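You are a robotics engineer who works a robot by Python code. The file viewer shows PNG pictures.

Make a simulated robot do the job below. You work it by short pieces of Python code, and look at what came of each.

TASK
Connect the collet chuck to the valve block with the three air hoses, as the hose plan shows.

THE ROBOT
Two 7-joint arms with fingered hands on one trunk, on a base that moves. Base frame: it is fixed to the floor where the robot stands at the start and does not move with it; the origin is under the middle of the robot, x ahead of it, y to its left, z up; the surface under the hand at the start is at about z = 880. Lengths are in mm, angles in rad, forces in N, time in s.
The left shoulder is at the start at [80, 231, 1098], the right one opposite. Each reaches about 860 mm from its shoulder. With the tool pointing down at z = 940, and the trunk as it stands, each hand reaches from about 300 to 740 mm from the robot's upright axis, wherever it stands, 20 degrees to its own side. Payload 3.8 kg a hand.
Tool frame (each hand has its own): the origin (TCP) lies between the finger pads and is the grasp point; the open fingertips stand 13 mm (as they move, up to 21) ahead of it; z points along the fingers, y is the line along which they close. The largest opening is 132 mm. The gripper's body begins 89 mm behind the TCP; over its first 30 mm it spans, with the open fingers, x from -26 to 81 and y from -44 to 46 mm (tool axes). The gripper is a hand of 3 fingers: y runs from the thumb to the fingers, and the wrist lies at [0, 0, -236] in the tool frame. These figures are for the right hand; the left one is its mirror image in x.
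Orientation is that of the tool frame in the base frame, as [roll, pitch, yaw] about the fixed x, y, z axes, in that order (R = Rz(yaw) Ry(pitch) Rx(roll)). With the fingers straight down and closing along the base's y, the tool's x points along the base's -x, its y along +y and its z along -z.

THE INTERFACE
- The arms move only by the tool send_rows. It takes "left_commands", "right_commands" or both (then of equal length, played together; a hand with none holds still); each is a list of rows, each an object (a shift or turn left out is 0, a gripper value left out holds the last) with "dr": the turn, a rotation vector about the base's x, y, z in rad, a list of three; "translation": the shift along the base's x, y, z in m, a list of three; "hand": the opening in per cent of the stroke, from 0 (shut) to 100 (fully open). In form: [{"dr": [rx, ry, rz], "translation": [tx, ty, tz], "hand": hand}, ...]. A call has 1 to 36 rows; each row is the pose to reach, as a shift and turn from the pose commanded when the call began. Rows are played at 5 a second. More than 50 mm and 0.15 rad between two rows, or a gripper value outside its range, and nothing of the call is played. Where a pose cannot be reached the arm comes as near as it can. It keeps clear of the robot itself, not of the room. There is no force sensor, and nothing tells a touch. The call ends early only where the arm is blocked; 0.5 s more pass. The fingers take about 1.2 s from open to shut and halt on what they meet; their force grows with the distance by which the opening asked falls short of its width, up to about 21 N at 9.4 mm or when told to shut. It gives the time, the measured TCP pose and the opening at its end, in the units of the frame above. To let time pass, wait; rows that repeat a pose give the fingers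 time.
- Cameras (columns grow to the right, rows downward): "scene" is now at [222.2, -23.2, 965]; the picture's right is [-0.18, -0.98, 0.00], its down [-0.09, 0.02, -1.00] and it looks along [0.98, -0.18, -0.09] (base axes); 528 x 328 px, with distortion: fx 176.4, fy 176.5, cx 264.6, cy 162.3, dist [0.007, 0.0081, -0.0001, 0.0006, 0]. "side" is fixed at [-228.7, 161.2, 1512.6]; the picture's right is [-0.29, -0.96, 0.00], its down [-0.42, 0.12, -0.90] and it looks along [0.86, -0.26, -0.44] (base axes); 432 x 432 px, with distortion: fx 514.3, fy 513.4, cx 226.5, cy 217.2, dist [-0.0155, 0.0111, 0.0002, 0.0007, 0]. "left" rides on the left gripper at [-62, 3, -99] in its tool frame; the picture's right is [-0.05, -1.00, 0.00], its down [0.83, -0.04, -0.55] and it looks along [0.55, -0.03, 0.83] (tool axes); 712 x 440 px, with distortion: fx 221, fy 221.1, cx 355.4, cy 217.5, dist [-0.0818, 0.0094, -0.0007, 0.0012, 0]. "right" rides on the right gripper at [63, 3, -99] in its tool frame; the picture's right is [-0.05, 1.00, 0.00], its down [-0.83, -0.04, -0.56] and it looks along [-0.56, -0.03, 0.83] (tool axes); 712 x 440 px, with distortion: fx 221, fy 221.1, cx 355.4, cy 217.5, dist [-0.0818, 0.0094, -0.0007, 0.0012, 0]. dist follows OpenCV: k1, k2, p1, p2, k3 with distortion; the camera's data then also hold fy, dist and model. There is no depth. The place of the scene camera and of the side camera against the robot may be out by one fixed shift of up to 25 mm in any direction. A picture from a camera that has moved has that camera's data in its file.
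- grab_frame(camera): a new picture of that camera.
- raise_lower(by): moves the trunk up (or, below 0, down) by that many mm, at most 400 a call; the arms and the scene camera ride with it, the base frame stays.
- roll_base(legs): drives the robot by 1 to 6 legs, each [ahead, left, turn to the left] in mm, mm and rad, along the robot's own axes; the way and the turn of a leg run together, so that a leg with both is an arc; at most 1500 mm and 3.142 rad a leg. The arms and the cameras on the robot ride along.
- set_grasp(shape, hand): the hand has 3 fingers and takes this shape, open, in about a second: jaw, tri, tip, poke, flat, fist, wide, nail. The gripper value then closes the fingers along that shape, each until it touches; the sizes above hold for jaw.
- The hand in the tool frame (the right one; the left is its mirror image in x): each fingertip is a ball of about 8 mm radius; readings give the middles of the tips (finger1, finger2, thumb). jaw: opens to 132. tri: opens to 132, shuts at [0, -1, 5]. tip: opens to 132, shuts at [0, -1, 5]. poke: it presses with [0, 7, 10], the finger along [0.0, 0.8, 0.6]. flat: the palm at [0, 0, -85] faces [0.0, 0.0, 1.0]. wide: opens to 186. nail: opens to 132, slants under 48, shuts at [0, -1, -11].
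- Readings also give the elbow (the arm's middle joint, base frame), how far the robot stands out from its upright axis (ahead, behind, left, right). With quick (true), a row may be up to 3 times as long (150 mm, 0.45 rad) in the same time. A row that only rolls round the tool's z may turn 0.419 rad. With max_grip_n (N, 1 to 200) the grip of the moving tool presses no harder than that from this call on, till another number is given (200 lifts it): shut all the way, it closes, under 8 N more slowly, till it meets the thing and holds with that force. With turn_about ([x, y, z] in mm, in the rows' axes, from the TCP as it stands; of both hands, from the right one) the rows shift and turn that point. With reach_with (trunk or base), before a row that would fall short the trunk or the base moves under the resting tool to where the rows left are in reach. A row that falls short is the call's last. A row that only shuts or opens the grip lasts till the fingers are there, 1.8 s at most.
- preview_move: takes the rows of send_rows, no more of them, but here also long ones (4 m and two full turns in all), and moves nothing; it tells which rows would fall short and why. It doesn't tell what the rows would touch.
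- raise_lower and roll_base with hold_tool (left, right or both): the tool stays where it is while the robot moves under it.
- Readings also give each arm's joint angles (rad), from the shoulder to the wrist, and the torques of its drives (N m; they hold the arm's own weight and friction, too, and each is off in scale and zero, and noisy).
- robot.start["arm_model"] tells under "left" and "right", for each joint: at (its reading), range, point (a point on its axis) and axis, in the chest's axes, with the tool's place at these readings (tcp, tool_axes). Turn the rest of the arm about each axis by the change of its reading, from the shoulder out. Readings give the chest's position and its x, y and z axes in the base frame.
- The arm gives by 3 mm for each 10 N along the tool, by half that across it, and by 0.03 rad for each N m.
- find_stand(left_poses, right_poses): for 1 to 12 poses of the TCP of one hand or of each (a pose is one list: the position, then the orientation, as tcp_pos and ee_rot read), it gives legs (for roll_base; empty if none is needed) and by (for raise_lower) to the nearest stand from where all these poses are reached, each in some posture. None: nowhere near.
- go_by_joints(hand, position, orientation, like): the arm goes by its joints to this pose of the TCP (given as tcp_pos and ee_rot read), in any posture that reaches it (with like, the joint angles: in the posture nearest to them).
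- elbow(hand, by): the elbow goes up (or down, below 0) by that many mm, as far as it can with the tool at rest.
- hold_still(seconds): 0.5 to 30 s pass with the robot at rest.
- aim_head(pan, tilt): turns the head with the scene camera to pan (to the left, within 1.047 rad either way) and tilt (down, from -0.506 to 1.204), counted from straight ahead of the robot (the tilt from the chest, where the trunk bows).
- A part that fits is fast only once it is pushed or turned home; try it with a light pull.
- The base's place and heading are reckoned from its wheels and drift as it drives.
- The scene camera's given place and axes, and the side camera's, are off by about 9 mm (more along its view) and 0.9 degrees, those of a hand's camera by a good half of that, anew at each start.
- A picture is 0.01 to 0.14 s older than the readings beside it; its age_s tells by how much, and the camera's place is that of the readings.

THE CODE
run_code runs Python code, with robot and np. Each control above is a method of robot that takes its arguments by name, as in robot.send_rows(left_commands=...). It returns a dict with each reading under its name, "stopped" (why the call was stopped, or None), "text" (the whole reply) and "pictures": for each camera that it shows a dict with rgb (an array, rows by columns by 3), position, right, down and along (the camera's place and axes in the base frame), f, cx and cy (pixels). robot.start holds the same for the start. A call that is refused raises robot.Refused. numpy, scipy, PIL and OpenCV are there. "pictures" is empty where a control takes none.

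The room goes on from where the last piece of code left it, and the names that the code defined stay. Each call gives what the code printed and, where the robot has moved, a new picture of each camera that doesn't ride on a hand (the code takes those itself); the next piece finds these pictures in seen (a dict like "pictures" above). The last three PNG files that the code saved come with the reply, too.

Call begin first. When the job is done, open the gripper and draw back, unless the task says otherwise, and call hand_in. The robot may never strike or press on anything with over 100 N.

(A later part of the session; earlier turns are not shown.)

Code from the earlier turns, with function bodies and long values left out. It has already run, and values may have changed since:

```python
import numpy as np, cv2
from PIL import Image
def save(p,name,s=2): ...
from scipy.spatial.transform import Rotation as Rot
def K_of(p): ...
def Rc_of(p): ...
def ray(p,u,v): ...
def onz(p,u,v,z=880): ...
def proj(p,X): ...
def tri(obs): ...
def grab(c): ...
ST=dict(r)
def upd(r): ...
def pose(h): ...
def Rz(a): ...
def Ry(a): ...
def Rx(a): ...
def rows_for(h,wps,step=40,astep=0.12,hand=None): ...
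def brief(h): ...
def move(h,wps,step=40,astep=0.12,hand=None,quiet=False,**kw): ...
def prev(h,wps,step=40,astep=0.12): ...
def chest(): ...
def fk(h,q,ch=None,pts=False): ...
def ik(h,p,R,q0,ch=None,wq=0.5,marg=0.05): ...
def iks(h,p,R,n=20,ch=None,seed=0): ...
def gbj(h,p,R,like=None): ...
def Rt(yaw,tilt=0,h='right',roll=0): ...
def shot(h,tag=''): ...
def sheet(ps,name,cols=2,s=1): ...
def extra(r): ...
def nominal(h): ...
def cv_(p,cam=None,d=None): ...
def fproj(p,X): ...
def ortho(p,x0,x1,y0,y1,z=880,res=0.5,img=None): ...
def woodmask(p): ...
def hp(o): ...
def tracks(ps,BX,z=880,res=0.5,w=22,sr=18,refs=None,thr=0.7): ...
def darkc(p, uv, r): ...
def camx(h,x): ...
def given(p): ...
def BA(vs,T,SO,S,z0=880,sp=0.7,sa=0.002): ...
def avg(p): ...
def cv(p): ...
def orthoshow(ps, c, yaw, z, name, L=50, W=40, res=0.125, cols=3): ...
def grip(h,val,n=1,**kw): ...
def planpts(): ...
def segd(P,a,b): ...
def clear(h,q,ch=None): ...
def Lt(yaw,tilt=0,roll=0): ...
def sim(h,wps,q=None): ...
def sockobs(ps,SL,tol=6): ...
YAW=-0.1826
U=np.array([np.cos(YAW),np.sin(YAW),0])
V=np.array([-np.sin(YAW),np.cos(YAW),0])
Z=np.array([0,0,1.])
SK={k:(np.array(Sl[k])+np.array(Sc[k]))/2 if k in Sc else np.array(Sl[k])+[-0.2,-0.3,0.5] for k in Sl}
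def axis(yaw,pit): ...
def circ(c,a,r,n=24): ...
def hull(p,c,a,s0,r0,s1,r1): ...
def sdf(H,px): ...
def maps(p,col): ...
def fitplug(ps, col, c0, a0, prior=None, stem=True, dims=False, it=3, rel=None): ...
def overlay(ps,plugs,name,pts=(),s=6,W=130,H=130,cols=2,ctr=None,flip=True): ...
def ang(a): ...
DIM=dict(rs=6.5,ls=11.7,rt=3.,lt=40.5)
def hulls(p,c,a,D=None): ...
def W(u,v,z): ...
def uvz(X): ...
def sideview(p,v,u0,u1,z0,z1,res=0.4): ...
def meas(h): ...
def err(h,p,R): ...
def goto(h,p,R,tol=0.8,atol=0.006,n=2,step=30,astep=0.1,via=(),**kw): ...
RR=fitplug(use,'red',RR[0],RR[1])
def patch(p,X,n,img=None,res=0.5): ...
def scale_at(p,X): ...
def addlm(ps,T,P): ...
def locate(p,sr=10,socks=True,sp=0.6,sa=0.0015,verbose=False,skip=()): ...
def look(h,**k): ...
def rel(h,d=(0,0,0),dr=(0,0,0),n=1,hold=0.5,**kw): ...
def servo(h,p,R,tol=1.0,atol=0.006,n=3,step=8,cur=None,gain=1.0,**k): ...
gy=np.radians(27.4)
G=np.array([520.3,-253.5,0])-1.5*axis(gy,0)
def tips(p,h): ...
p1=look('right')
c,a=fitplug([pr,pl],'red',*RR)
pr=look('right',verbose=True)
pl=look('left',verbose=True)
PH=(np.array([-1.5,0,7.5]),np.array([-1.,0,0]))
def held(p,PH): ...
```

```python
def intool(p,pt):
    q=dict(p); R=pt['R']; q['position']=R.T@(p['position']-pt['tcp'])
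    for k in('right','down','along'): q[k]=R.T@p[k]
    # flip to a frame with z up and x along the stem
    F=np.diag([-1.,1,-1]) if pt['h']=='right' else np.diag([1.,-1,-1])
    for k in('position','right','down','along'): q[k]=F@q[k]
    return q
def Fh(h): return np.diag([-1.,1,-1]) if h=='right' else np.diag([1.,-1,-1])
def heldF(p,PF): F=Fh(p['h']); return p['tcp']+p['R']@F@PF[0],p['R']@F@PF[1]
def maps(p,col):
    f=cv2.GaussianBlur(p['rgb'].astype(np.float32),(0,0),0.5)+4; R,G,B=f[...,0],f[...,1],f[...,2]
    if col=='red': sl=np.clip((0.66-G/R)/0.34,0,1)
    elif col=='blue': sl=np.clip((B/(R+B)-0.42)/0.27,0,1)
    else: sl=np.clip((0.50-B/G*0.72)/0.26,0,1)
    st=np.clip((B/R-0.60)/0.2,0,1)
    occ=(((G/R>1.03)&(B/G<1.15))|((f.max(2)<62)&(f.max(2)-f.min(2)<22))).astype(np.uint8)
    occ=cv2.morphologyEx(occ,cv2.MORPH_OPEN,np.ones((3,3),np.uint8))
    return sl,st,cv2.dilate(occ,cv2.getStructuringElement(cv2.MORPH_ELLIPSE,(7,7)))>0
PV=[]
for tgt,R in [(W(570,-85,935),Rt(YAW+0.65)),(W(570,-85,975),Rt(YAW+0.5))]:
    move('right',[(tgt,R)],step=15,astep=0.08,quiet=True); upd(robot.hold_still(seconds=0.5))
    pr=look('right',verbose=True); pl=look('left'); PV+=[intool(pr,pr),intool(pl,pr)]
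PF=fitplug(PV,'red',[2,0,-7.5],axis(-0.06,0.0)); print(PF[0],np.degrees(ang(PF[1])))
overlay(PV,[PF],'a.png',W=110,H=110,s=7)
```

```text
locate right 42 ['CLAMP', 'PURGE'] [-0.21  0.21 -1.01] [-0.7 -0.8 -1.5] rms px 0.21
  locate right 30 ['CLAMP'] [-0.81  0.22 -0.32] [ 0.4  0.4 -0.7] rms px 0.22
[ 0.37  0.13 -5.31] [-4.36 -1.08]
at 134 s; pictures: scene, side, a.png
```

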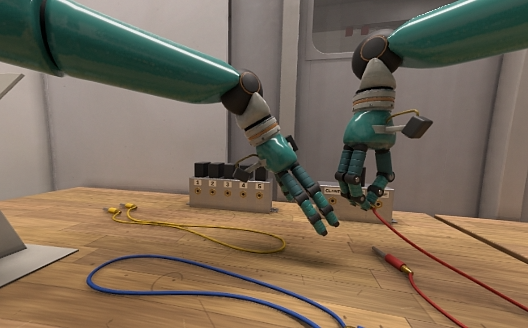

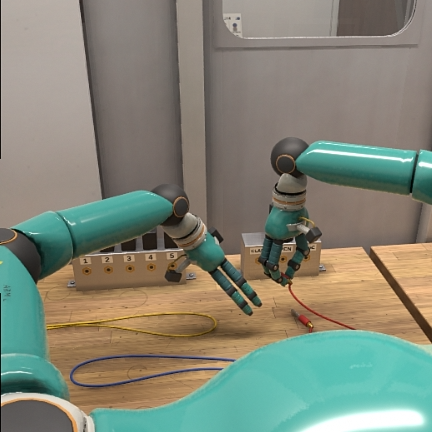

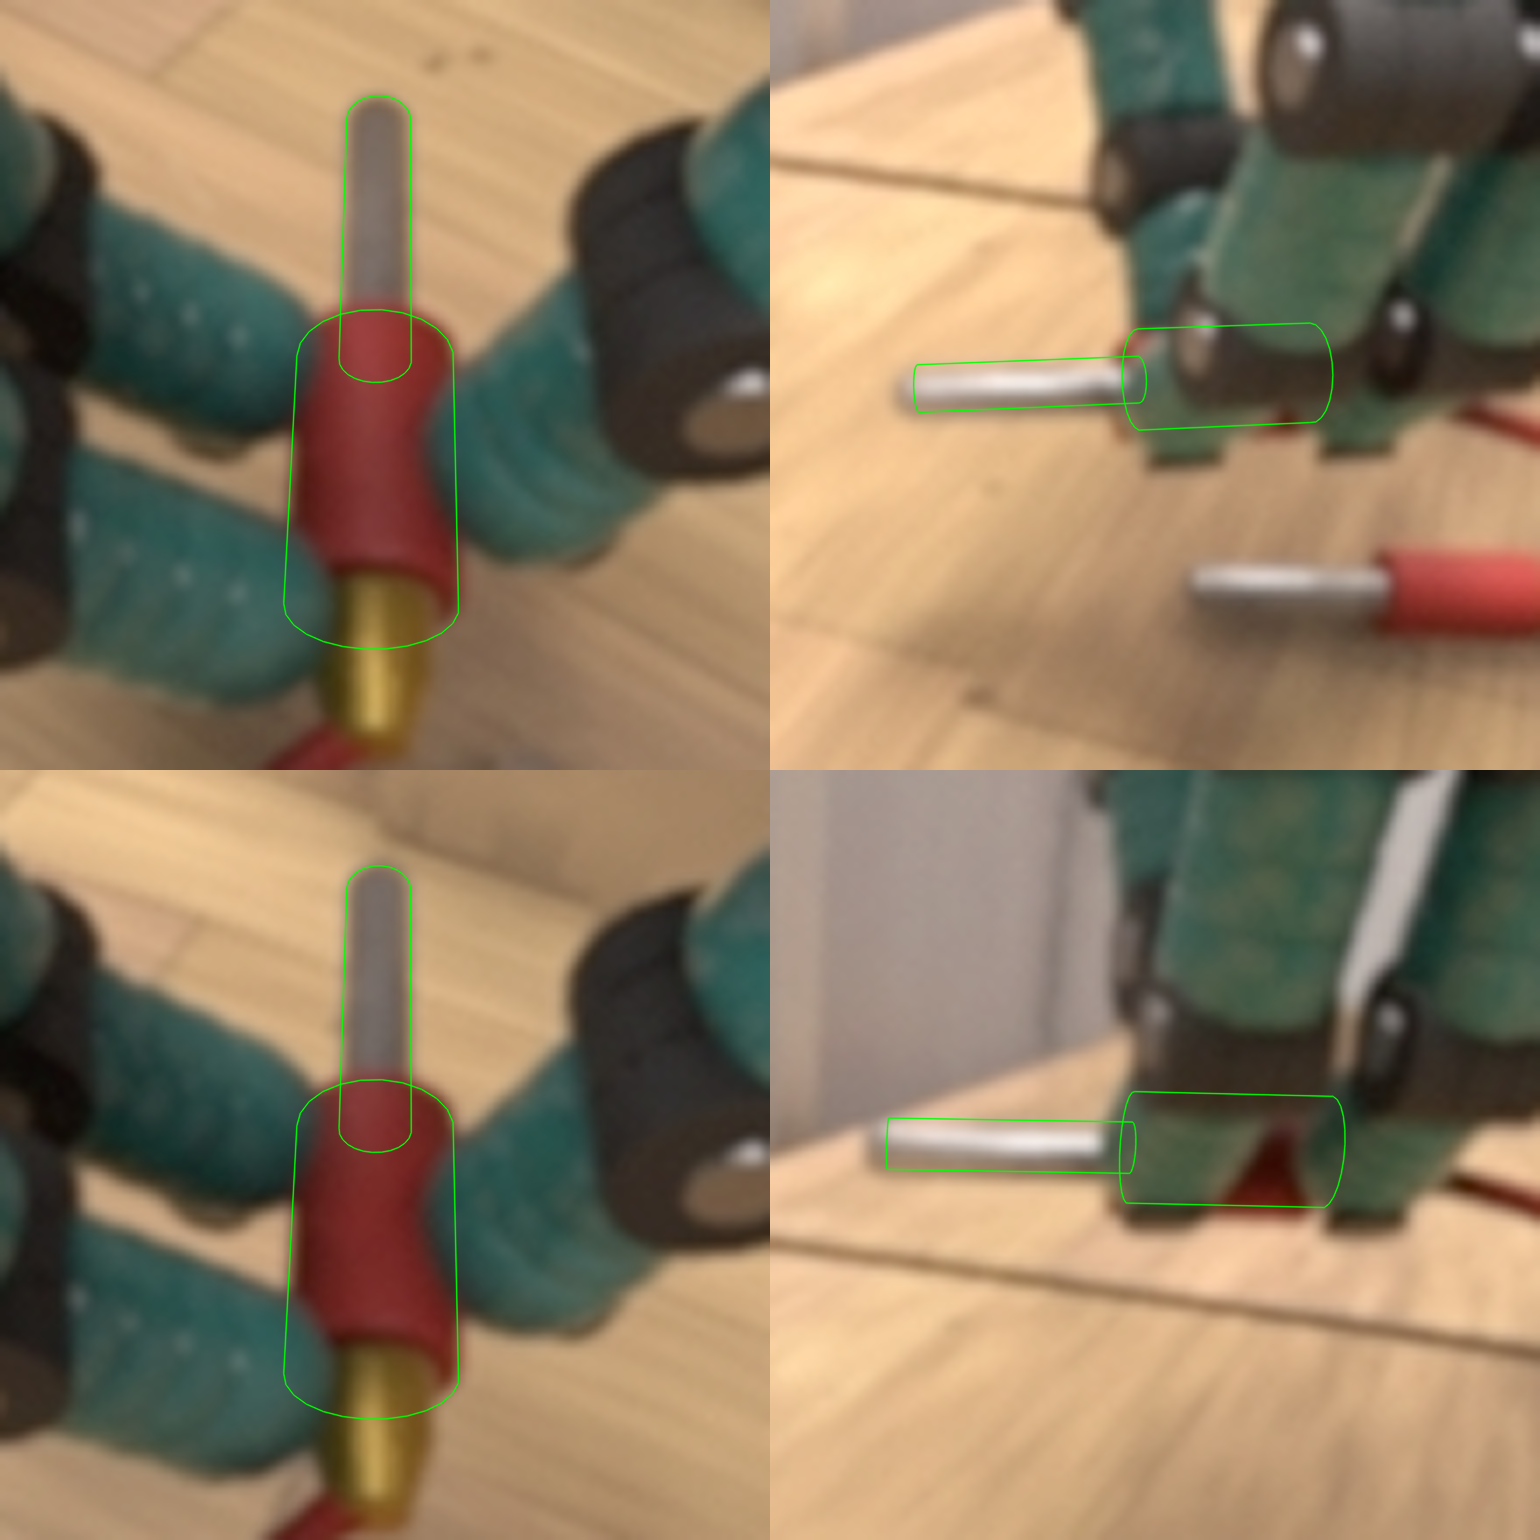

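```python
def crop2px(ps,plug,X,Y,s,W_,H_,cols=2,ctr=None):
    k=int(Y//(H_*s))*cols+int(X//(W_*s)); p=ps[k]; x=W_*s-1-X%(W_*s); y=H_*s-1-Y%(H_*s)
    cc=fproj(p,ctr if ctr is not None else plug[0]+plug[1]*10)[0]; x0,y0=int(cc[0]-W_/2),int(cc[1]-H_/2)
    return p,(x+.5)/s-.5+x0,(y+.5)/s-.5+y0
P=lambda X,Y:crop2px(PV,PF,X,Y,7,110,110)
print('tip ball',tri([P(378,130),P(926,391),P(378,900),P(896,1147)]))
print('model',PF[0]+PF[1]*37.5)
PF2=(np.array([2.0,0.0,-6.5]),axis(np.radians(-4.4),np.radians(0)))
overlay(PV,[PF2],'a.png',W=110,H=110,s=7)
```

```text
tip ball (array([39.71, -2.86, -6.47]), [0.0, 0.0, 0.0, 0.0])
model [37.76 -2.72 -6.02]
at 134 s; pictures: a.png
```

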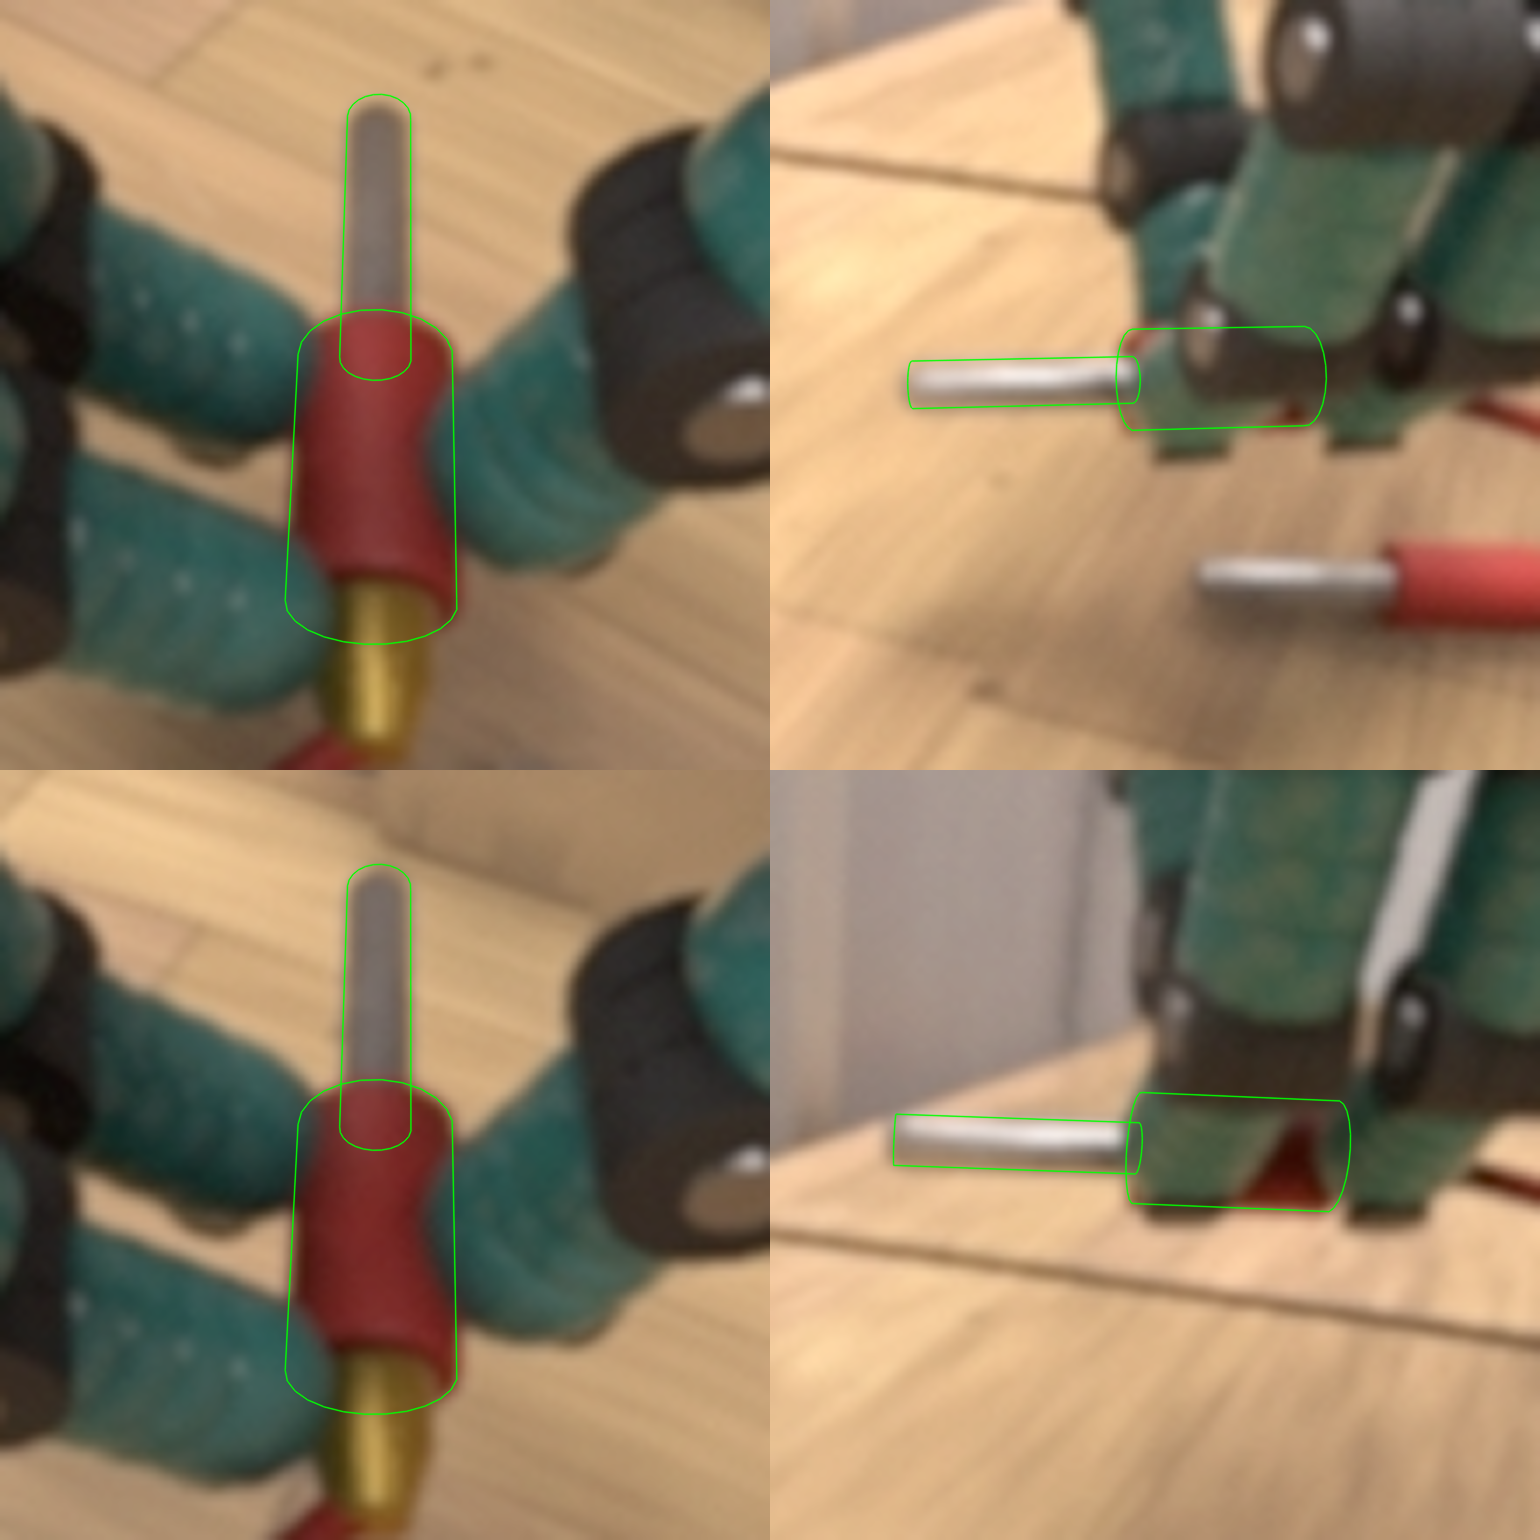

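```python
PF=PF2
def plugpose(h,PF,tip,tilt=0.0):
    # tool pose that puts the stem along U with its tip at tip
    y,p_=ang(PF[1]); Rl=Rz(YAW)@Ry(-tilt)@Ry(p_)@Rz(-y)   # frame F -> base
    return np.array(tip)-Rl@(PF[0]+PF[1]*DIM['lt']),Rl@Fh(h)
def state(p,PF,sock):
    c,a=heldF(p,PF); t=c+a*DIM['lt']; d=uvz(t-SK[sock]); an=np.degrees(ang(a)-[YAW,0])
    print('  tip-socket (u,v,z)',d,'angle',an,'gap',ST[p['h']+'_finger_gap'],'tau',ST[p['h']+'_joint torques']); return d
def ring(n,r=4): X=SK[n]; return circ(X,U,r)
tp,TR=plugpose('right',PF,SK['OPEN']-25*U)
move('right',[(tp,TR)],step=15,astep=0.08,quiet=True)
tp,TR=plugpose('right',PF,SK['OPEN']-6*U)
upd(robot.hold_still(seconds=0.5))
pr=servo('right',tp,TR,tol=0.7,n=4,gain=0.8); state(pr,PF,'OPEN'); pl=look('left')
overlay([pr,pl],[heldF(pr,PF)],'a.png',pts=[ring('OPEN'),SK['OPEN']],W=110,H=110,s=7,ctr=SK['OPEN']-20*U)
```

```text
right at uvz [ 650.9  -110.06  937.26] err [-0.41  0.05 -0.11] [-3. -0. -0.] (68, ['OPEN']) t 140.2
  tip-socket (u,v,z) [-5.6   0.05  0.07] angle [ 0.02 -0.05] gap 9.2 tau [20.92, 3.73, 3.54, -0.06, 0.05, -0.04, 0.01]
at 140 s; pictures: scene, side, a.png
```

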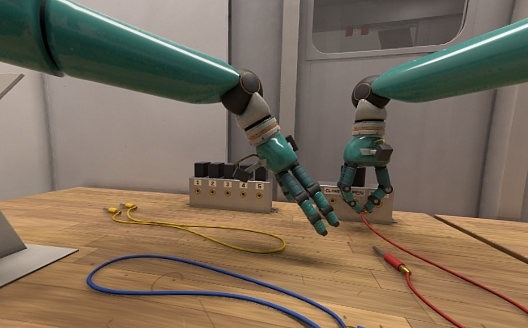

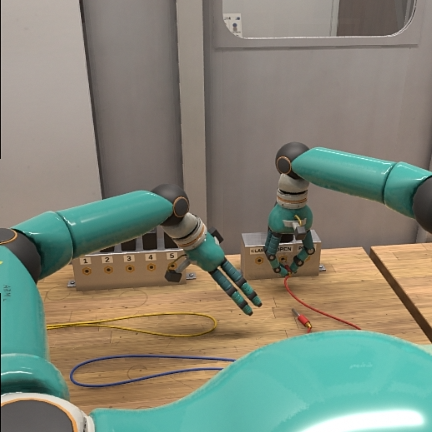

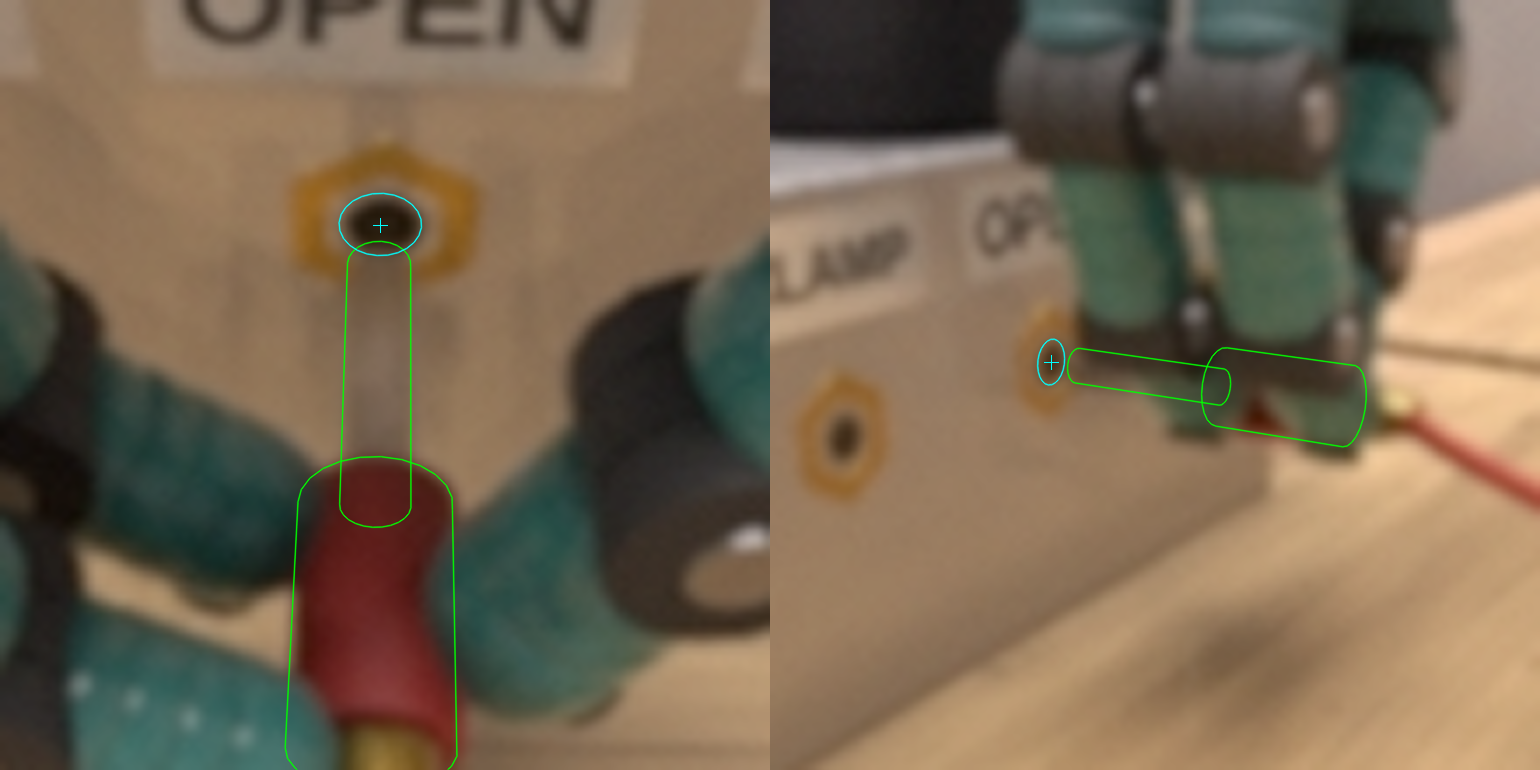

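```python
def jac(h):
    q=np.array(ST[h+'_joint angles']); p,R=fk(h,q); J=np.zeros((6,7))
    for i in range(7):
        d=np.zeros(7);d[i]=1e-4; p2,R2=fk(h,q+d); J[:3,i]=(p2-p)/1e-4/1000; J[3:,i]=Rot.from_matrix(R2@R.T).as_rotvec()/1e-4
    return J
def force(h,tau0):
    dt=np.array(ST[h+'_joint torques'])-tau0; J=jac(h)[:3]; w=1/np.array([1.5,1.2,0.8,0.8,0.15,0.15,0.1])
    F=np.linalg.lstsq(J.T*w[:,None],dt*w,rcond=None)[0]; return uvz(F)
def edges(p,PF,col):
    # where the sleeve begins and ends along its top line (mm along the axis, in the hand)
    q=intool(p,p); s=np.arange(-25,25,0.1); c,a=PF; up=q['position']-c; up-=a*(up@a); up/=np.linalg.norm(up)
    sl=maps(p,col)[0]; uv=fproj(q,c+s[:,None]*a+6.5*up).astype(np.float32); y=cv2.remap(sl,uv[:,:1],uv[:,1:],cv2.INTER_LINEAR)[:,0]
    n,lab=cv2.connectedComponents((y>0.6).astype(np.uint8)[None]); lab=lab[0]
    if n<2: return None
    k=np.argmax(np.bincount(lab)[1:])+1; i=np.nonzero(lab==k)[0]; return np.array([s[i[0]],s[i[-1]]])
tau0=np.array(ST['right_joint torques']); e0=edges(pr,PF,'red'); print(e0)
seq=[pr]; cmd=state(pr,PF,'OPEN')[0]
for i in range(4):
    d=uvz(heldF(pr,PF)[0]+heldF(pr,PF)[1]*DIM['lt']-SK['OPEN'])
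    corr=-0.6*(V*d[1]+Z*d[2]) if d[0]<0 else 0*U
    rel('right',3*U+corr); cmd+=3; pr=look('right',skip=('OPEN',)); seq.append(pr); print('cmd %.1f'%cmd); state(pr,PF,'OPEN'); F=force('right',tau0); e=edges(pr,PF,'red'); print('  F',F,'slip',e-e0)
    if F[0]>8 or (e-e0).mean()<-1.5: break
overlay(seq[-3:],[],'a.png',pts=[ring('OPEN')],W=100,H=130,s=5,ctr=SK['OPEN']-25*U,cols=3)
```

```text
[-12.7  10.8]
  tip-socket (u,v,z) [-5.6   0.05  0.07] angle [ 0.02 -0.05] gap 9.2 tau [20.92, 3.73, 3.54, -0.06, 0.05, -0.04, 0.01]
cmd -2.6
  tip-socket (u,v,z) [-3.55  0.38 -1.07] angle [ 0.03 -0.06] gap 9.2 tau [21.25, 3.56, 3.42, 0.18, 0.06, -0.03, 0.01]
  F [-0.02  0.1  -0.  ] slip [-0.2  0.1]
cmd 0.4
  tip-socket (u,v,z) [-0.44  0.07 -1.06] angle [ 0.03 -0.06] gap 9.2 tau [20.99, 4.02, 3.36, 0.14, 0.02, -0.04, 0.03]
  F [ 0.06 -0.11 -0.09] slip [-0.2  0.1]
cmd 3.4
  tip-socket (u,v,z) [3.1  0.1  0.39] angle [ 0.02 -0.06] gap 9.2 tau [21.08, 3.7, 3.23, 0.14, 0.04, -0.02, 0.01]
  F [ 0.07  0.03 -0.38] slip [-0.1  0. ]
cmd 6.4
  tip-socket (u,v,z) [ 6.24 -0.3   0.35] angle [ 0.04 -0.07] gap 9.2 tau [21.01, 3.91, 3.13, 0.1, 0.02, -0.06, 0.03]
  F [-0.   -0.17 -0.4 ] slip [-0.1  0.1]
at 144 s; pictures: scene, side, a.png
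```

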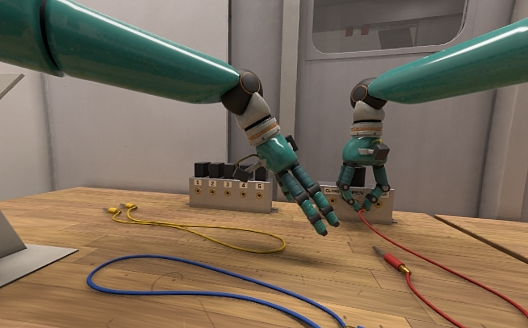

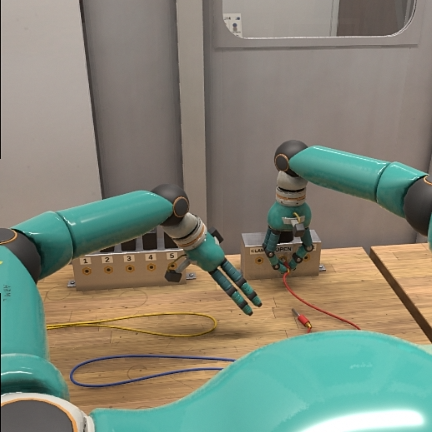

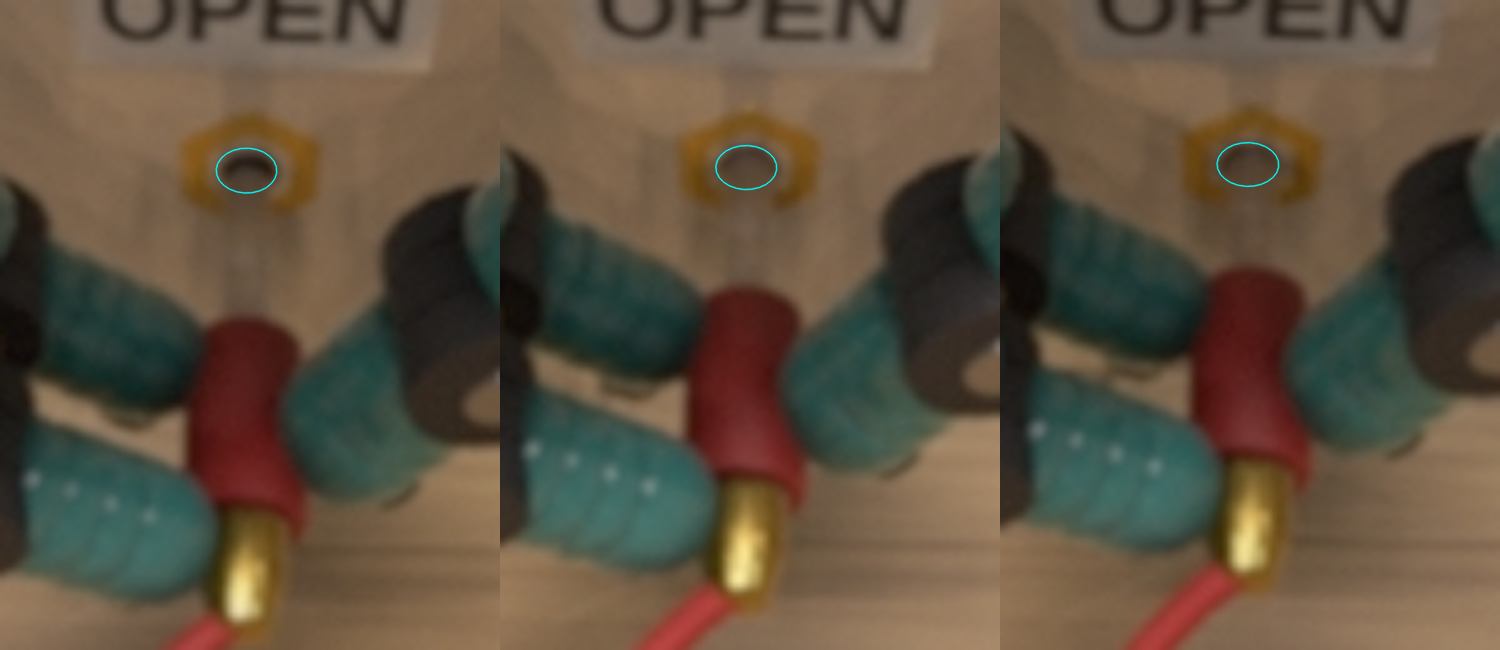

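```python
pl=look('left')
Image.fromarray(sideview(pl,-110,600,800,890,1130,0.22)).save('a.png')
overlay([pr],[],'b.png',W=400,H=240,s=3,ctr=W(715,-110,1000))
```

```text
at 144 s; pictures: a.png, b.png
```

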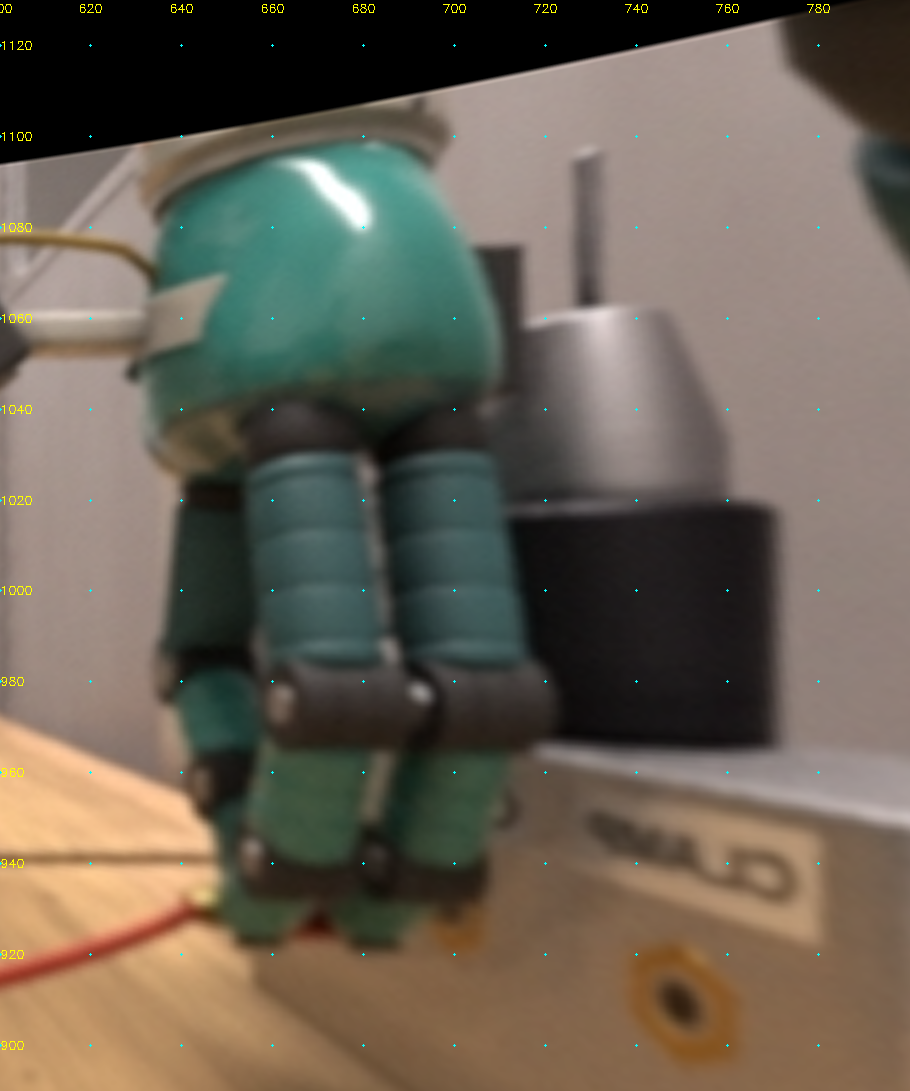

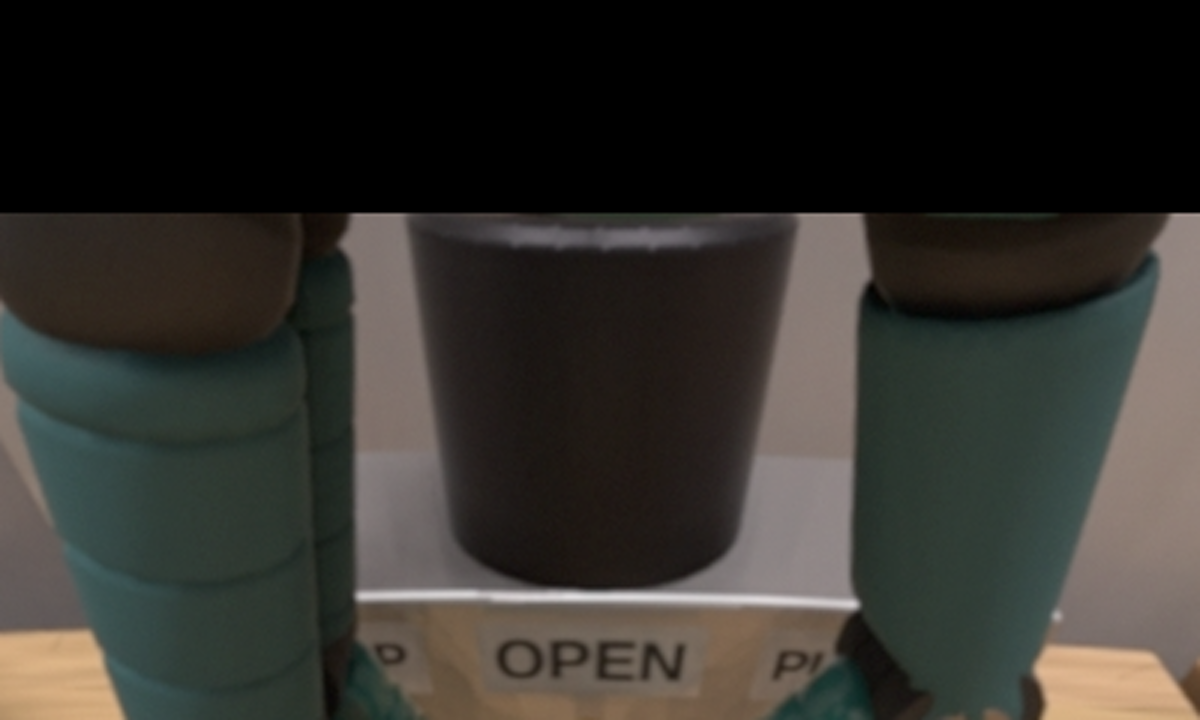

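```python
rel('right',-16*U,n=4)
def plugpose(h,PF,tip,tilt=0.0,roll=0.0):
    y,p_=ang(PF[1]); Rl=Rz(YAW)@Ry(-tilt)@Rx(roll)@Ry(p_)@Rz(-y)
    return np.array(tip)-Rl@(PF[0]+PF[1]*DIM['lt']),Rl@Fh(h)
ROLL=0.42
tp,TR=plugpose('right',PF,SK['OPEN']-10*U,roll=ROLL); print('wrist',uvz(tp-236*TR[:,2]))
prev('right',[(tp,TR),(tp+32*U,TR)])
move('right',[(tp,TR)],step=15,astep=0.06,quiet=True); upd(robot.hold_still(seconds=0.5))
tp,TR=plugpose('right',PF,SK['OPEN']-5*U,roll=ROLL)
pr=servo('right',tp,TR,tol=0.7,n=4,gain=0.8); state(pr,PF,'OPEN'); pl=look('left'); print(edges(pr,PF,'red')-e0)
overlay([pr,pl],[heldF(pr,PF)],'a.png',pts=[ring('OPEN'),SK['OPEN']],W=110,H=110,s=7,ctr=SK['OPEN']-20*U)
```

```text
wrist [ 646.5  -208.95 1152.01]
5 every row is in reach
right fingertips at the last pose, as now bent (base frame): [[637.0, -222.0, 936.0], [661.0, -224.0, 936.0], [647.0, -244.0, 927.0]]
right at uvz [ 650.9  -113.02  936.25] err [0.64 0.19 0.27] [-2. -2. -2.] (53, ['OPEN']) t 152.5
  tip-socket (u,v,z) [-5.61 -0.19 -0.35] angle [ 0.13 -0.12] gap 9.3 tau [19.48, 3.96, 4.03, 0.67, 0.3, 0.09, 0.01]
[-0.1 -0.2]
at 153 s; pictures: scene, side, a.png
```

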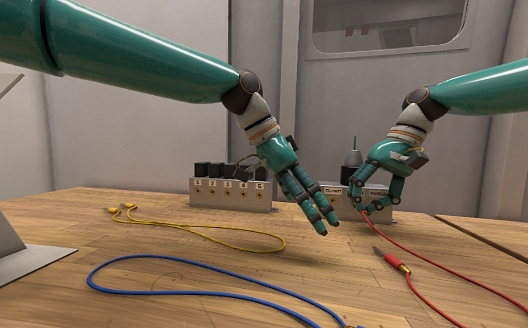

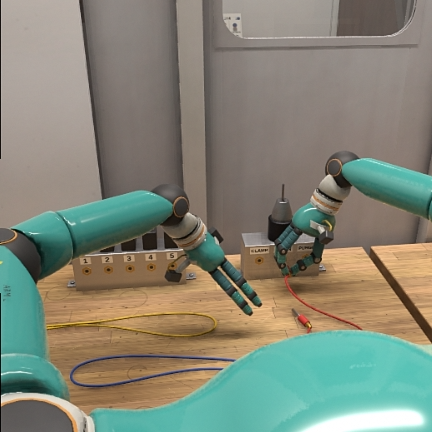

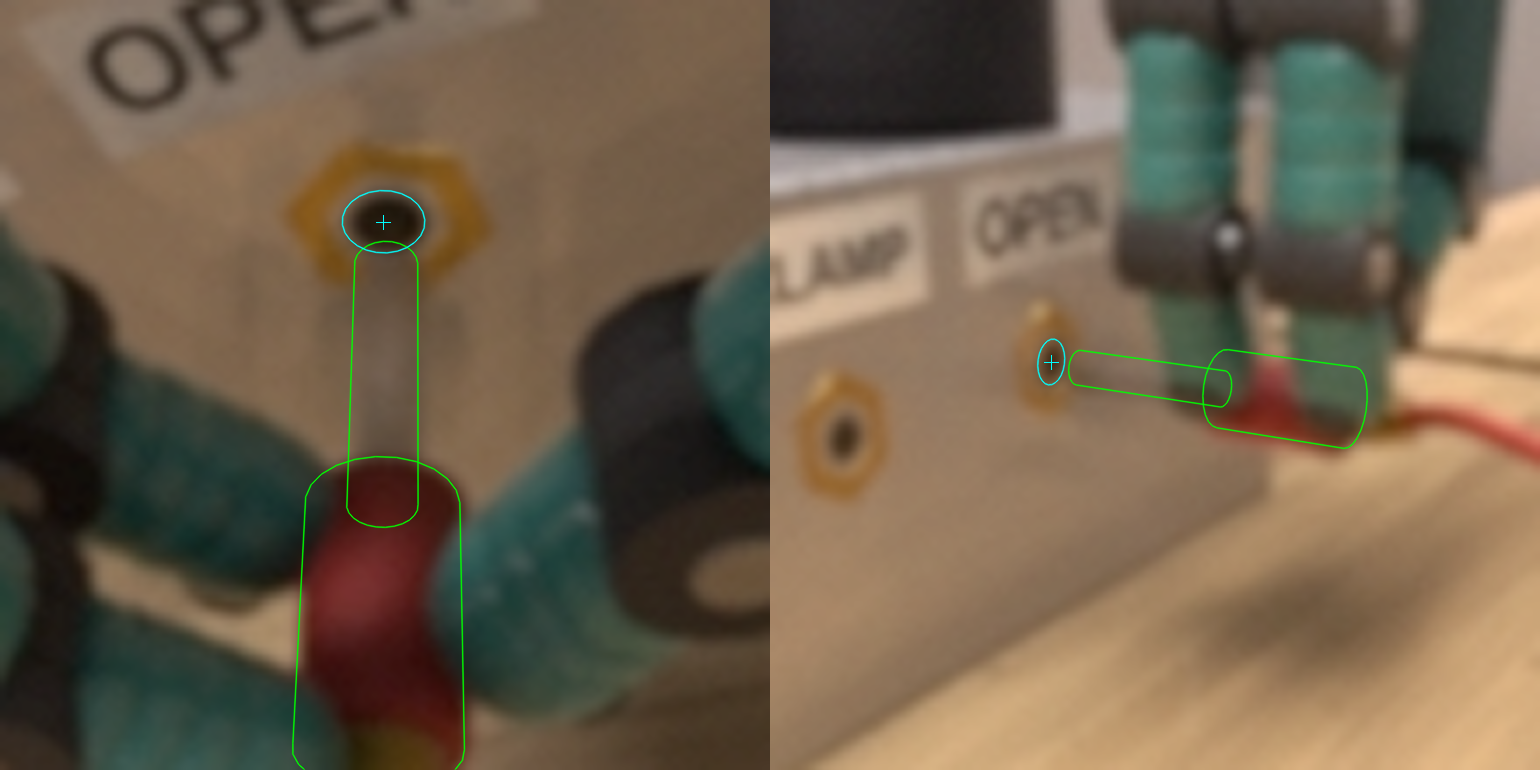

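```python
def tipd(p,PF,sock): c,a=heldF(p,PF); return uvz(c+a*DIM['lt']-SK[sock])
def push(h,sock,col,steps,Fmax=9,slipmax=1.5,skip=None):
    global pr,cmd
    for s in steps:
        d=tipd(pr,PF,sock); corr=-0.5*(V*d[1]+Z*d[2]) if (d[0]<0 or max(abs(d[1]),abs(d[2]))>1.2) else 0*U
        rel(h,s*U+corr,n=max(1,int(abs(s)/3))); cmd+=s; pr=look(h,skip=tuple(USED)+(sock,)); seq.append(pr)
        F=force(h,tau0); e=edges(pr,PF,col); e=e-e0 if e is not None else np.zeros(2)
        print('cmd %.1f'%cmd,'tip',tipd(pr,PF,sock),'F',F,'slip',e,'gap',ST[h+'_finger_gap'],'ang',np.degrees(ang(heldF(pr,PF)[1])-[YAW,0]))
        if abs(F[0])>Fmax or abs(e[0])>slipmax: break
USED=[]
tau0=np.array(ST['right_joint torques']); e0=edges(pr,PF,'red'); seq=[pr]; cmd=tipd(pr,PF,'OPEN')[0]
push('right','OPEN','red',[4,4,4,3,2,2,2,2])
pl=look('left',skip=('OPEN',))
overlay([seq[-2],seq[-1],pl],[],'a.png',pts=[ring('OPEN')],W=100,H=130,s=5,ctr=SK['OPEN']-20*U,cols=3)
```

```text
cmd -1.6 tip [-1.66  0.63  0.5 ] F [ 0.02 -0.16  0.38] slip [ 0.  -0.1] gap 9.3 ang [ 0.14 -0.15]
cmd 2.4 tip [2.57 0.29 1.29] F [0.04 0.13 0.23] slip [ 0.  -0.2] gap 9.3 ang [ 0.14 -0.14]
cmd 6.4 tip [ 6.76 -0.62  0.58] F [ 0.12 -0.63 -0.35] slip [-0.1  0.2] gap 9.3 ang [ 0.18 -0.04]
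cmd 9.4 tip [ 9.63 -0.55  0.52] F [ 2.5  -0.47 -0.44] slip [-0.4  0. ] gap 8.4 ang [ 0.25 -0.11]
cmd 11.4 tip [10.56 -0.8  -0.1 ] F [ 3.78 -0.91 -0.91] slip [-0.5 -0.2] gap 8.4 ang [ 0.34 -0.12]
cmd 13.4 tip [12.56 -0.77  0.45] F [ 2.37 -0.65 -0.65] slip [-0.4  0.1] gap 8.4 ang [ 0.29 -0.09]
cmd 15.4 tip [14.47 -0.85  0.98] F [ 2.57 -0.69 -0.48] slip [-0.2  0. ] gap 8.4 ang [ 0.25 -0.18]
cmd 17.4 tip [16.48 -0.38  0.25] F [ 4.16 -0.42 -0.61] slip [-0.5  0.1] gap 8.4 ang [ 0.31 -0.18]
at 161 s; pictures: scene, side, a.png
```

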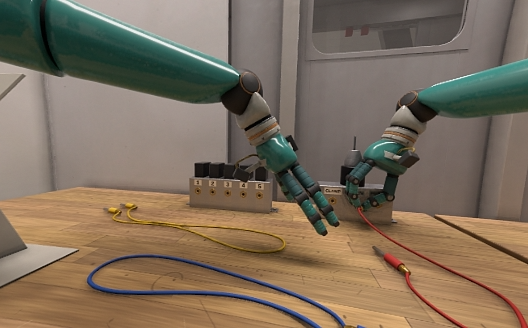

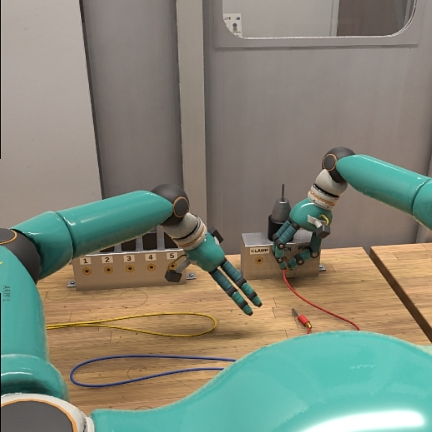

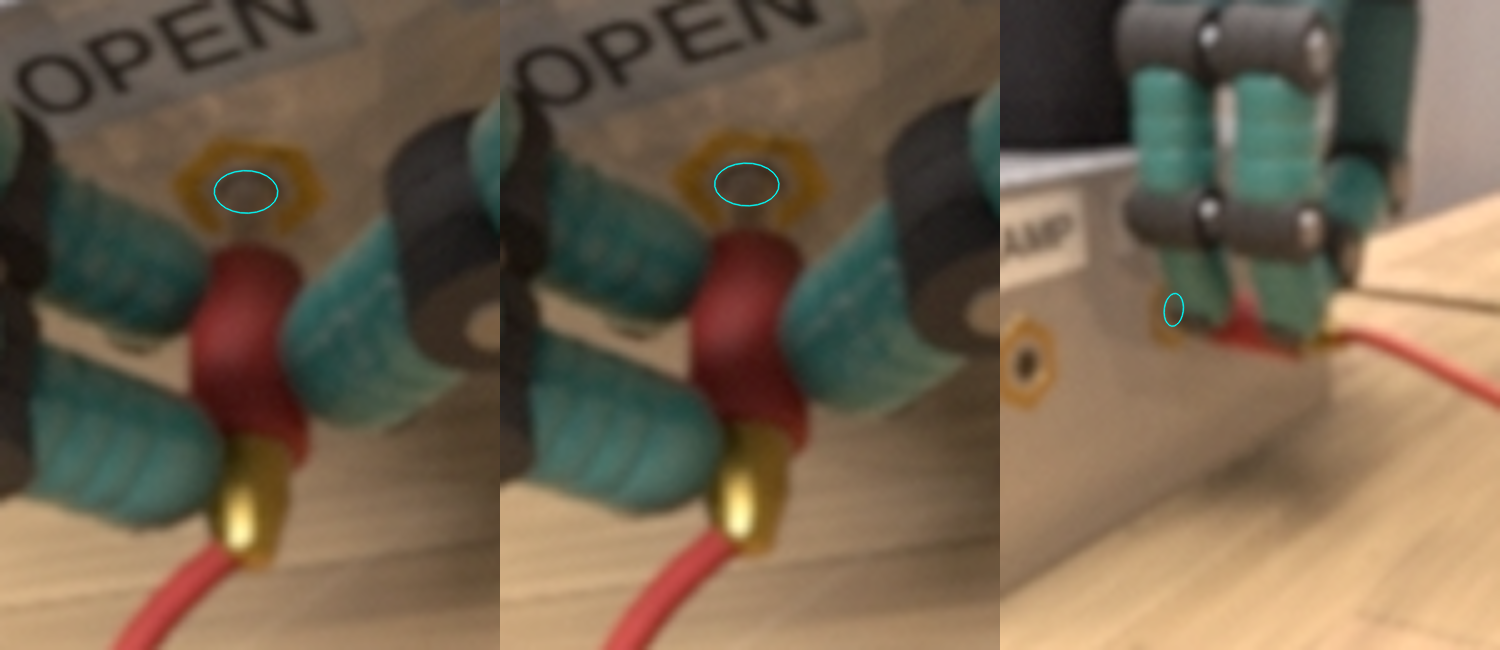

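```python
push('right','OPEN','red',[1.5,1.5,1.5,1.5,1.5],Fmax=11,slipmax=2)
pl=look('left',skip=('OPEN',))
overlay([seq[-2],seq[-1],pl],[],'a.png',pts=[ring('OPEN')],W=100,H=130,s=5,ctr=SK['OPEN']-20*U,cols=3)
```

```text
cmd 18.9 tip [17.01 -0.4  -0.  ] F [ 5.34 -0.58 -1.04] slip [-0.5  0.1] gap 8.4 ang [ 0.36 -0.19]
cmd 20.4 tip [17.53 -0.16  0.  ] F [ 7.09 -0.26 -1.23] slip [-0.7  0.1] gap 8.4 ang [ 0.41 -0.26]
cmd 21.9 tip [18.5  -0.15  0.12] F [ 8.83  0.12 -1.4 ] slip [-1.  -0.2] gap 8.3 ang [ 0.38 -0.42]
cmd 23.4 tip [19.11 -0.65  0.4 ] F [10.15 -0.91 -0.46] slip [-1.  -0.1] gap 8.3 ang [ 0.51 -0.46]
cmd 24.9 tip [22.1  -0.72  0.25] F [ 7.94 -1.26 -1.08] slip [-0.9  0. ] gap 8.3 ang [ 0.46 -0.35]
at 165 s; pictures: scene, side, a.png
```

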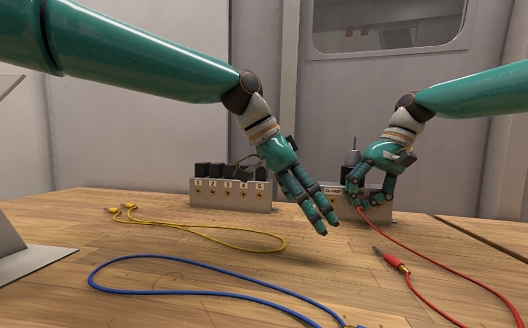

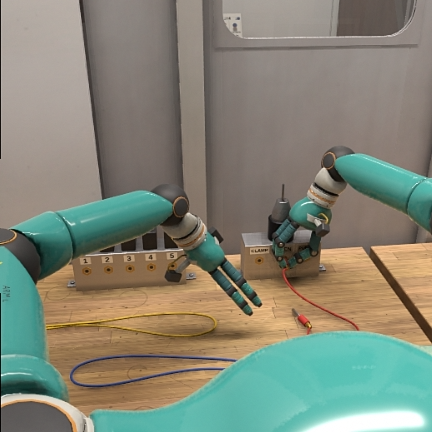

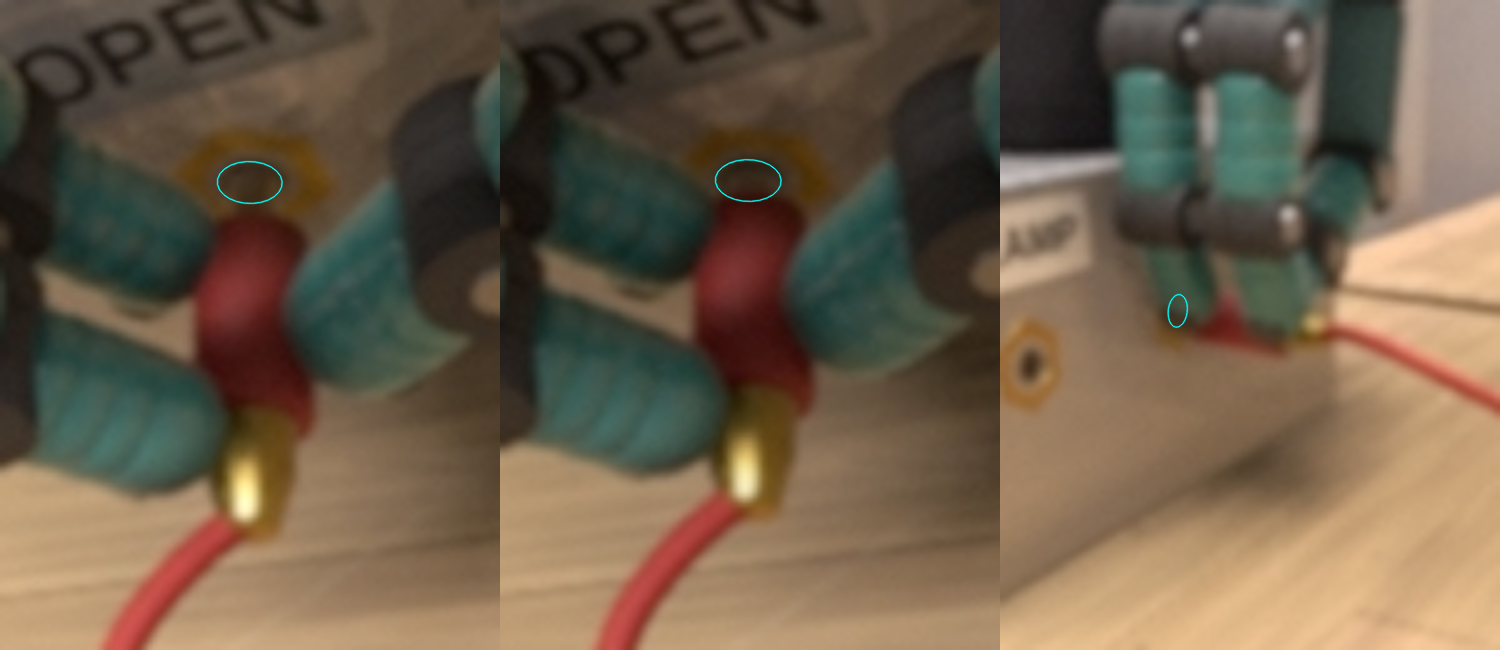

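```python
push('right','OPEN','red',[1.5,1.5,1.5,1.5],Fmax=13,slipmax=2.5)
pl=look('left',skip=('OPEN',))
overlay([seq[-2],seq[-1],pl],[],'a.png',pts=[ring('OPEN')],W=100,H=130,s=5,ctr=SK['OPEN']-20*U,cols=3)
```

```text
cmd 26.4 tip [23.93 -0.62  0.31] F [ 7.94 -0.99 -1.18] slip [-0.9  0. ] gap 8.3 ang [ 0.46 -0.35]
cmd 27.9 tip [24.95 -0.68  0.63] F [ 8.58 -1.   -0.29] slip [-0.9  0. ] gap 8.3 ang [ 0.5  -0.46]
cmd 29.4 tip [25.47 -0.51  0.31] F [ 9.73 -0.8  -0.87] slip [-0.9  0.2] gap 8.3 ang [ 0.61 -0.4 ]
cmd 30.9 tip [26.18 -0.39  0.38] F [13.53 -0.41 -0.61] slip [-1.   0.2] gap 8.3 ang [ 0.8  -0.26]
at 169 s; pictures: scene, side, a.png
```

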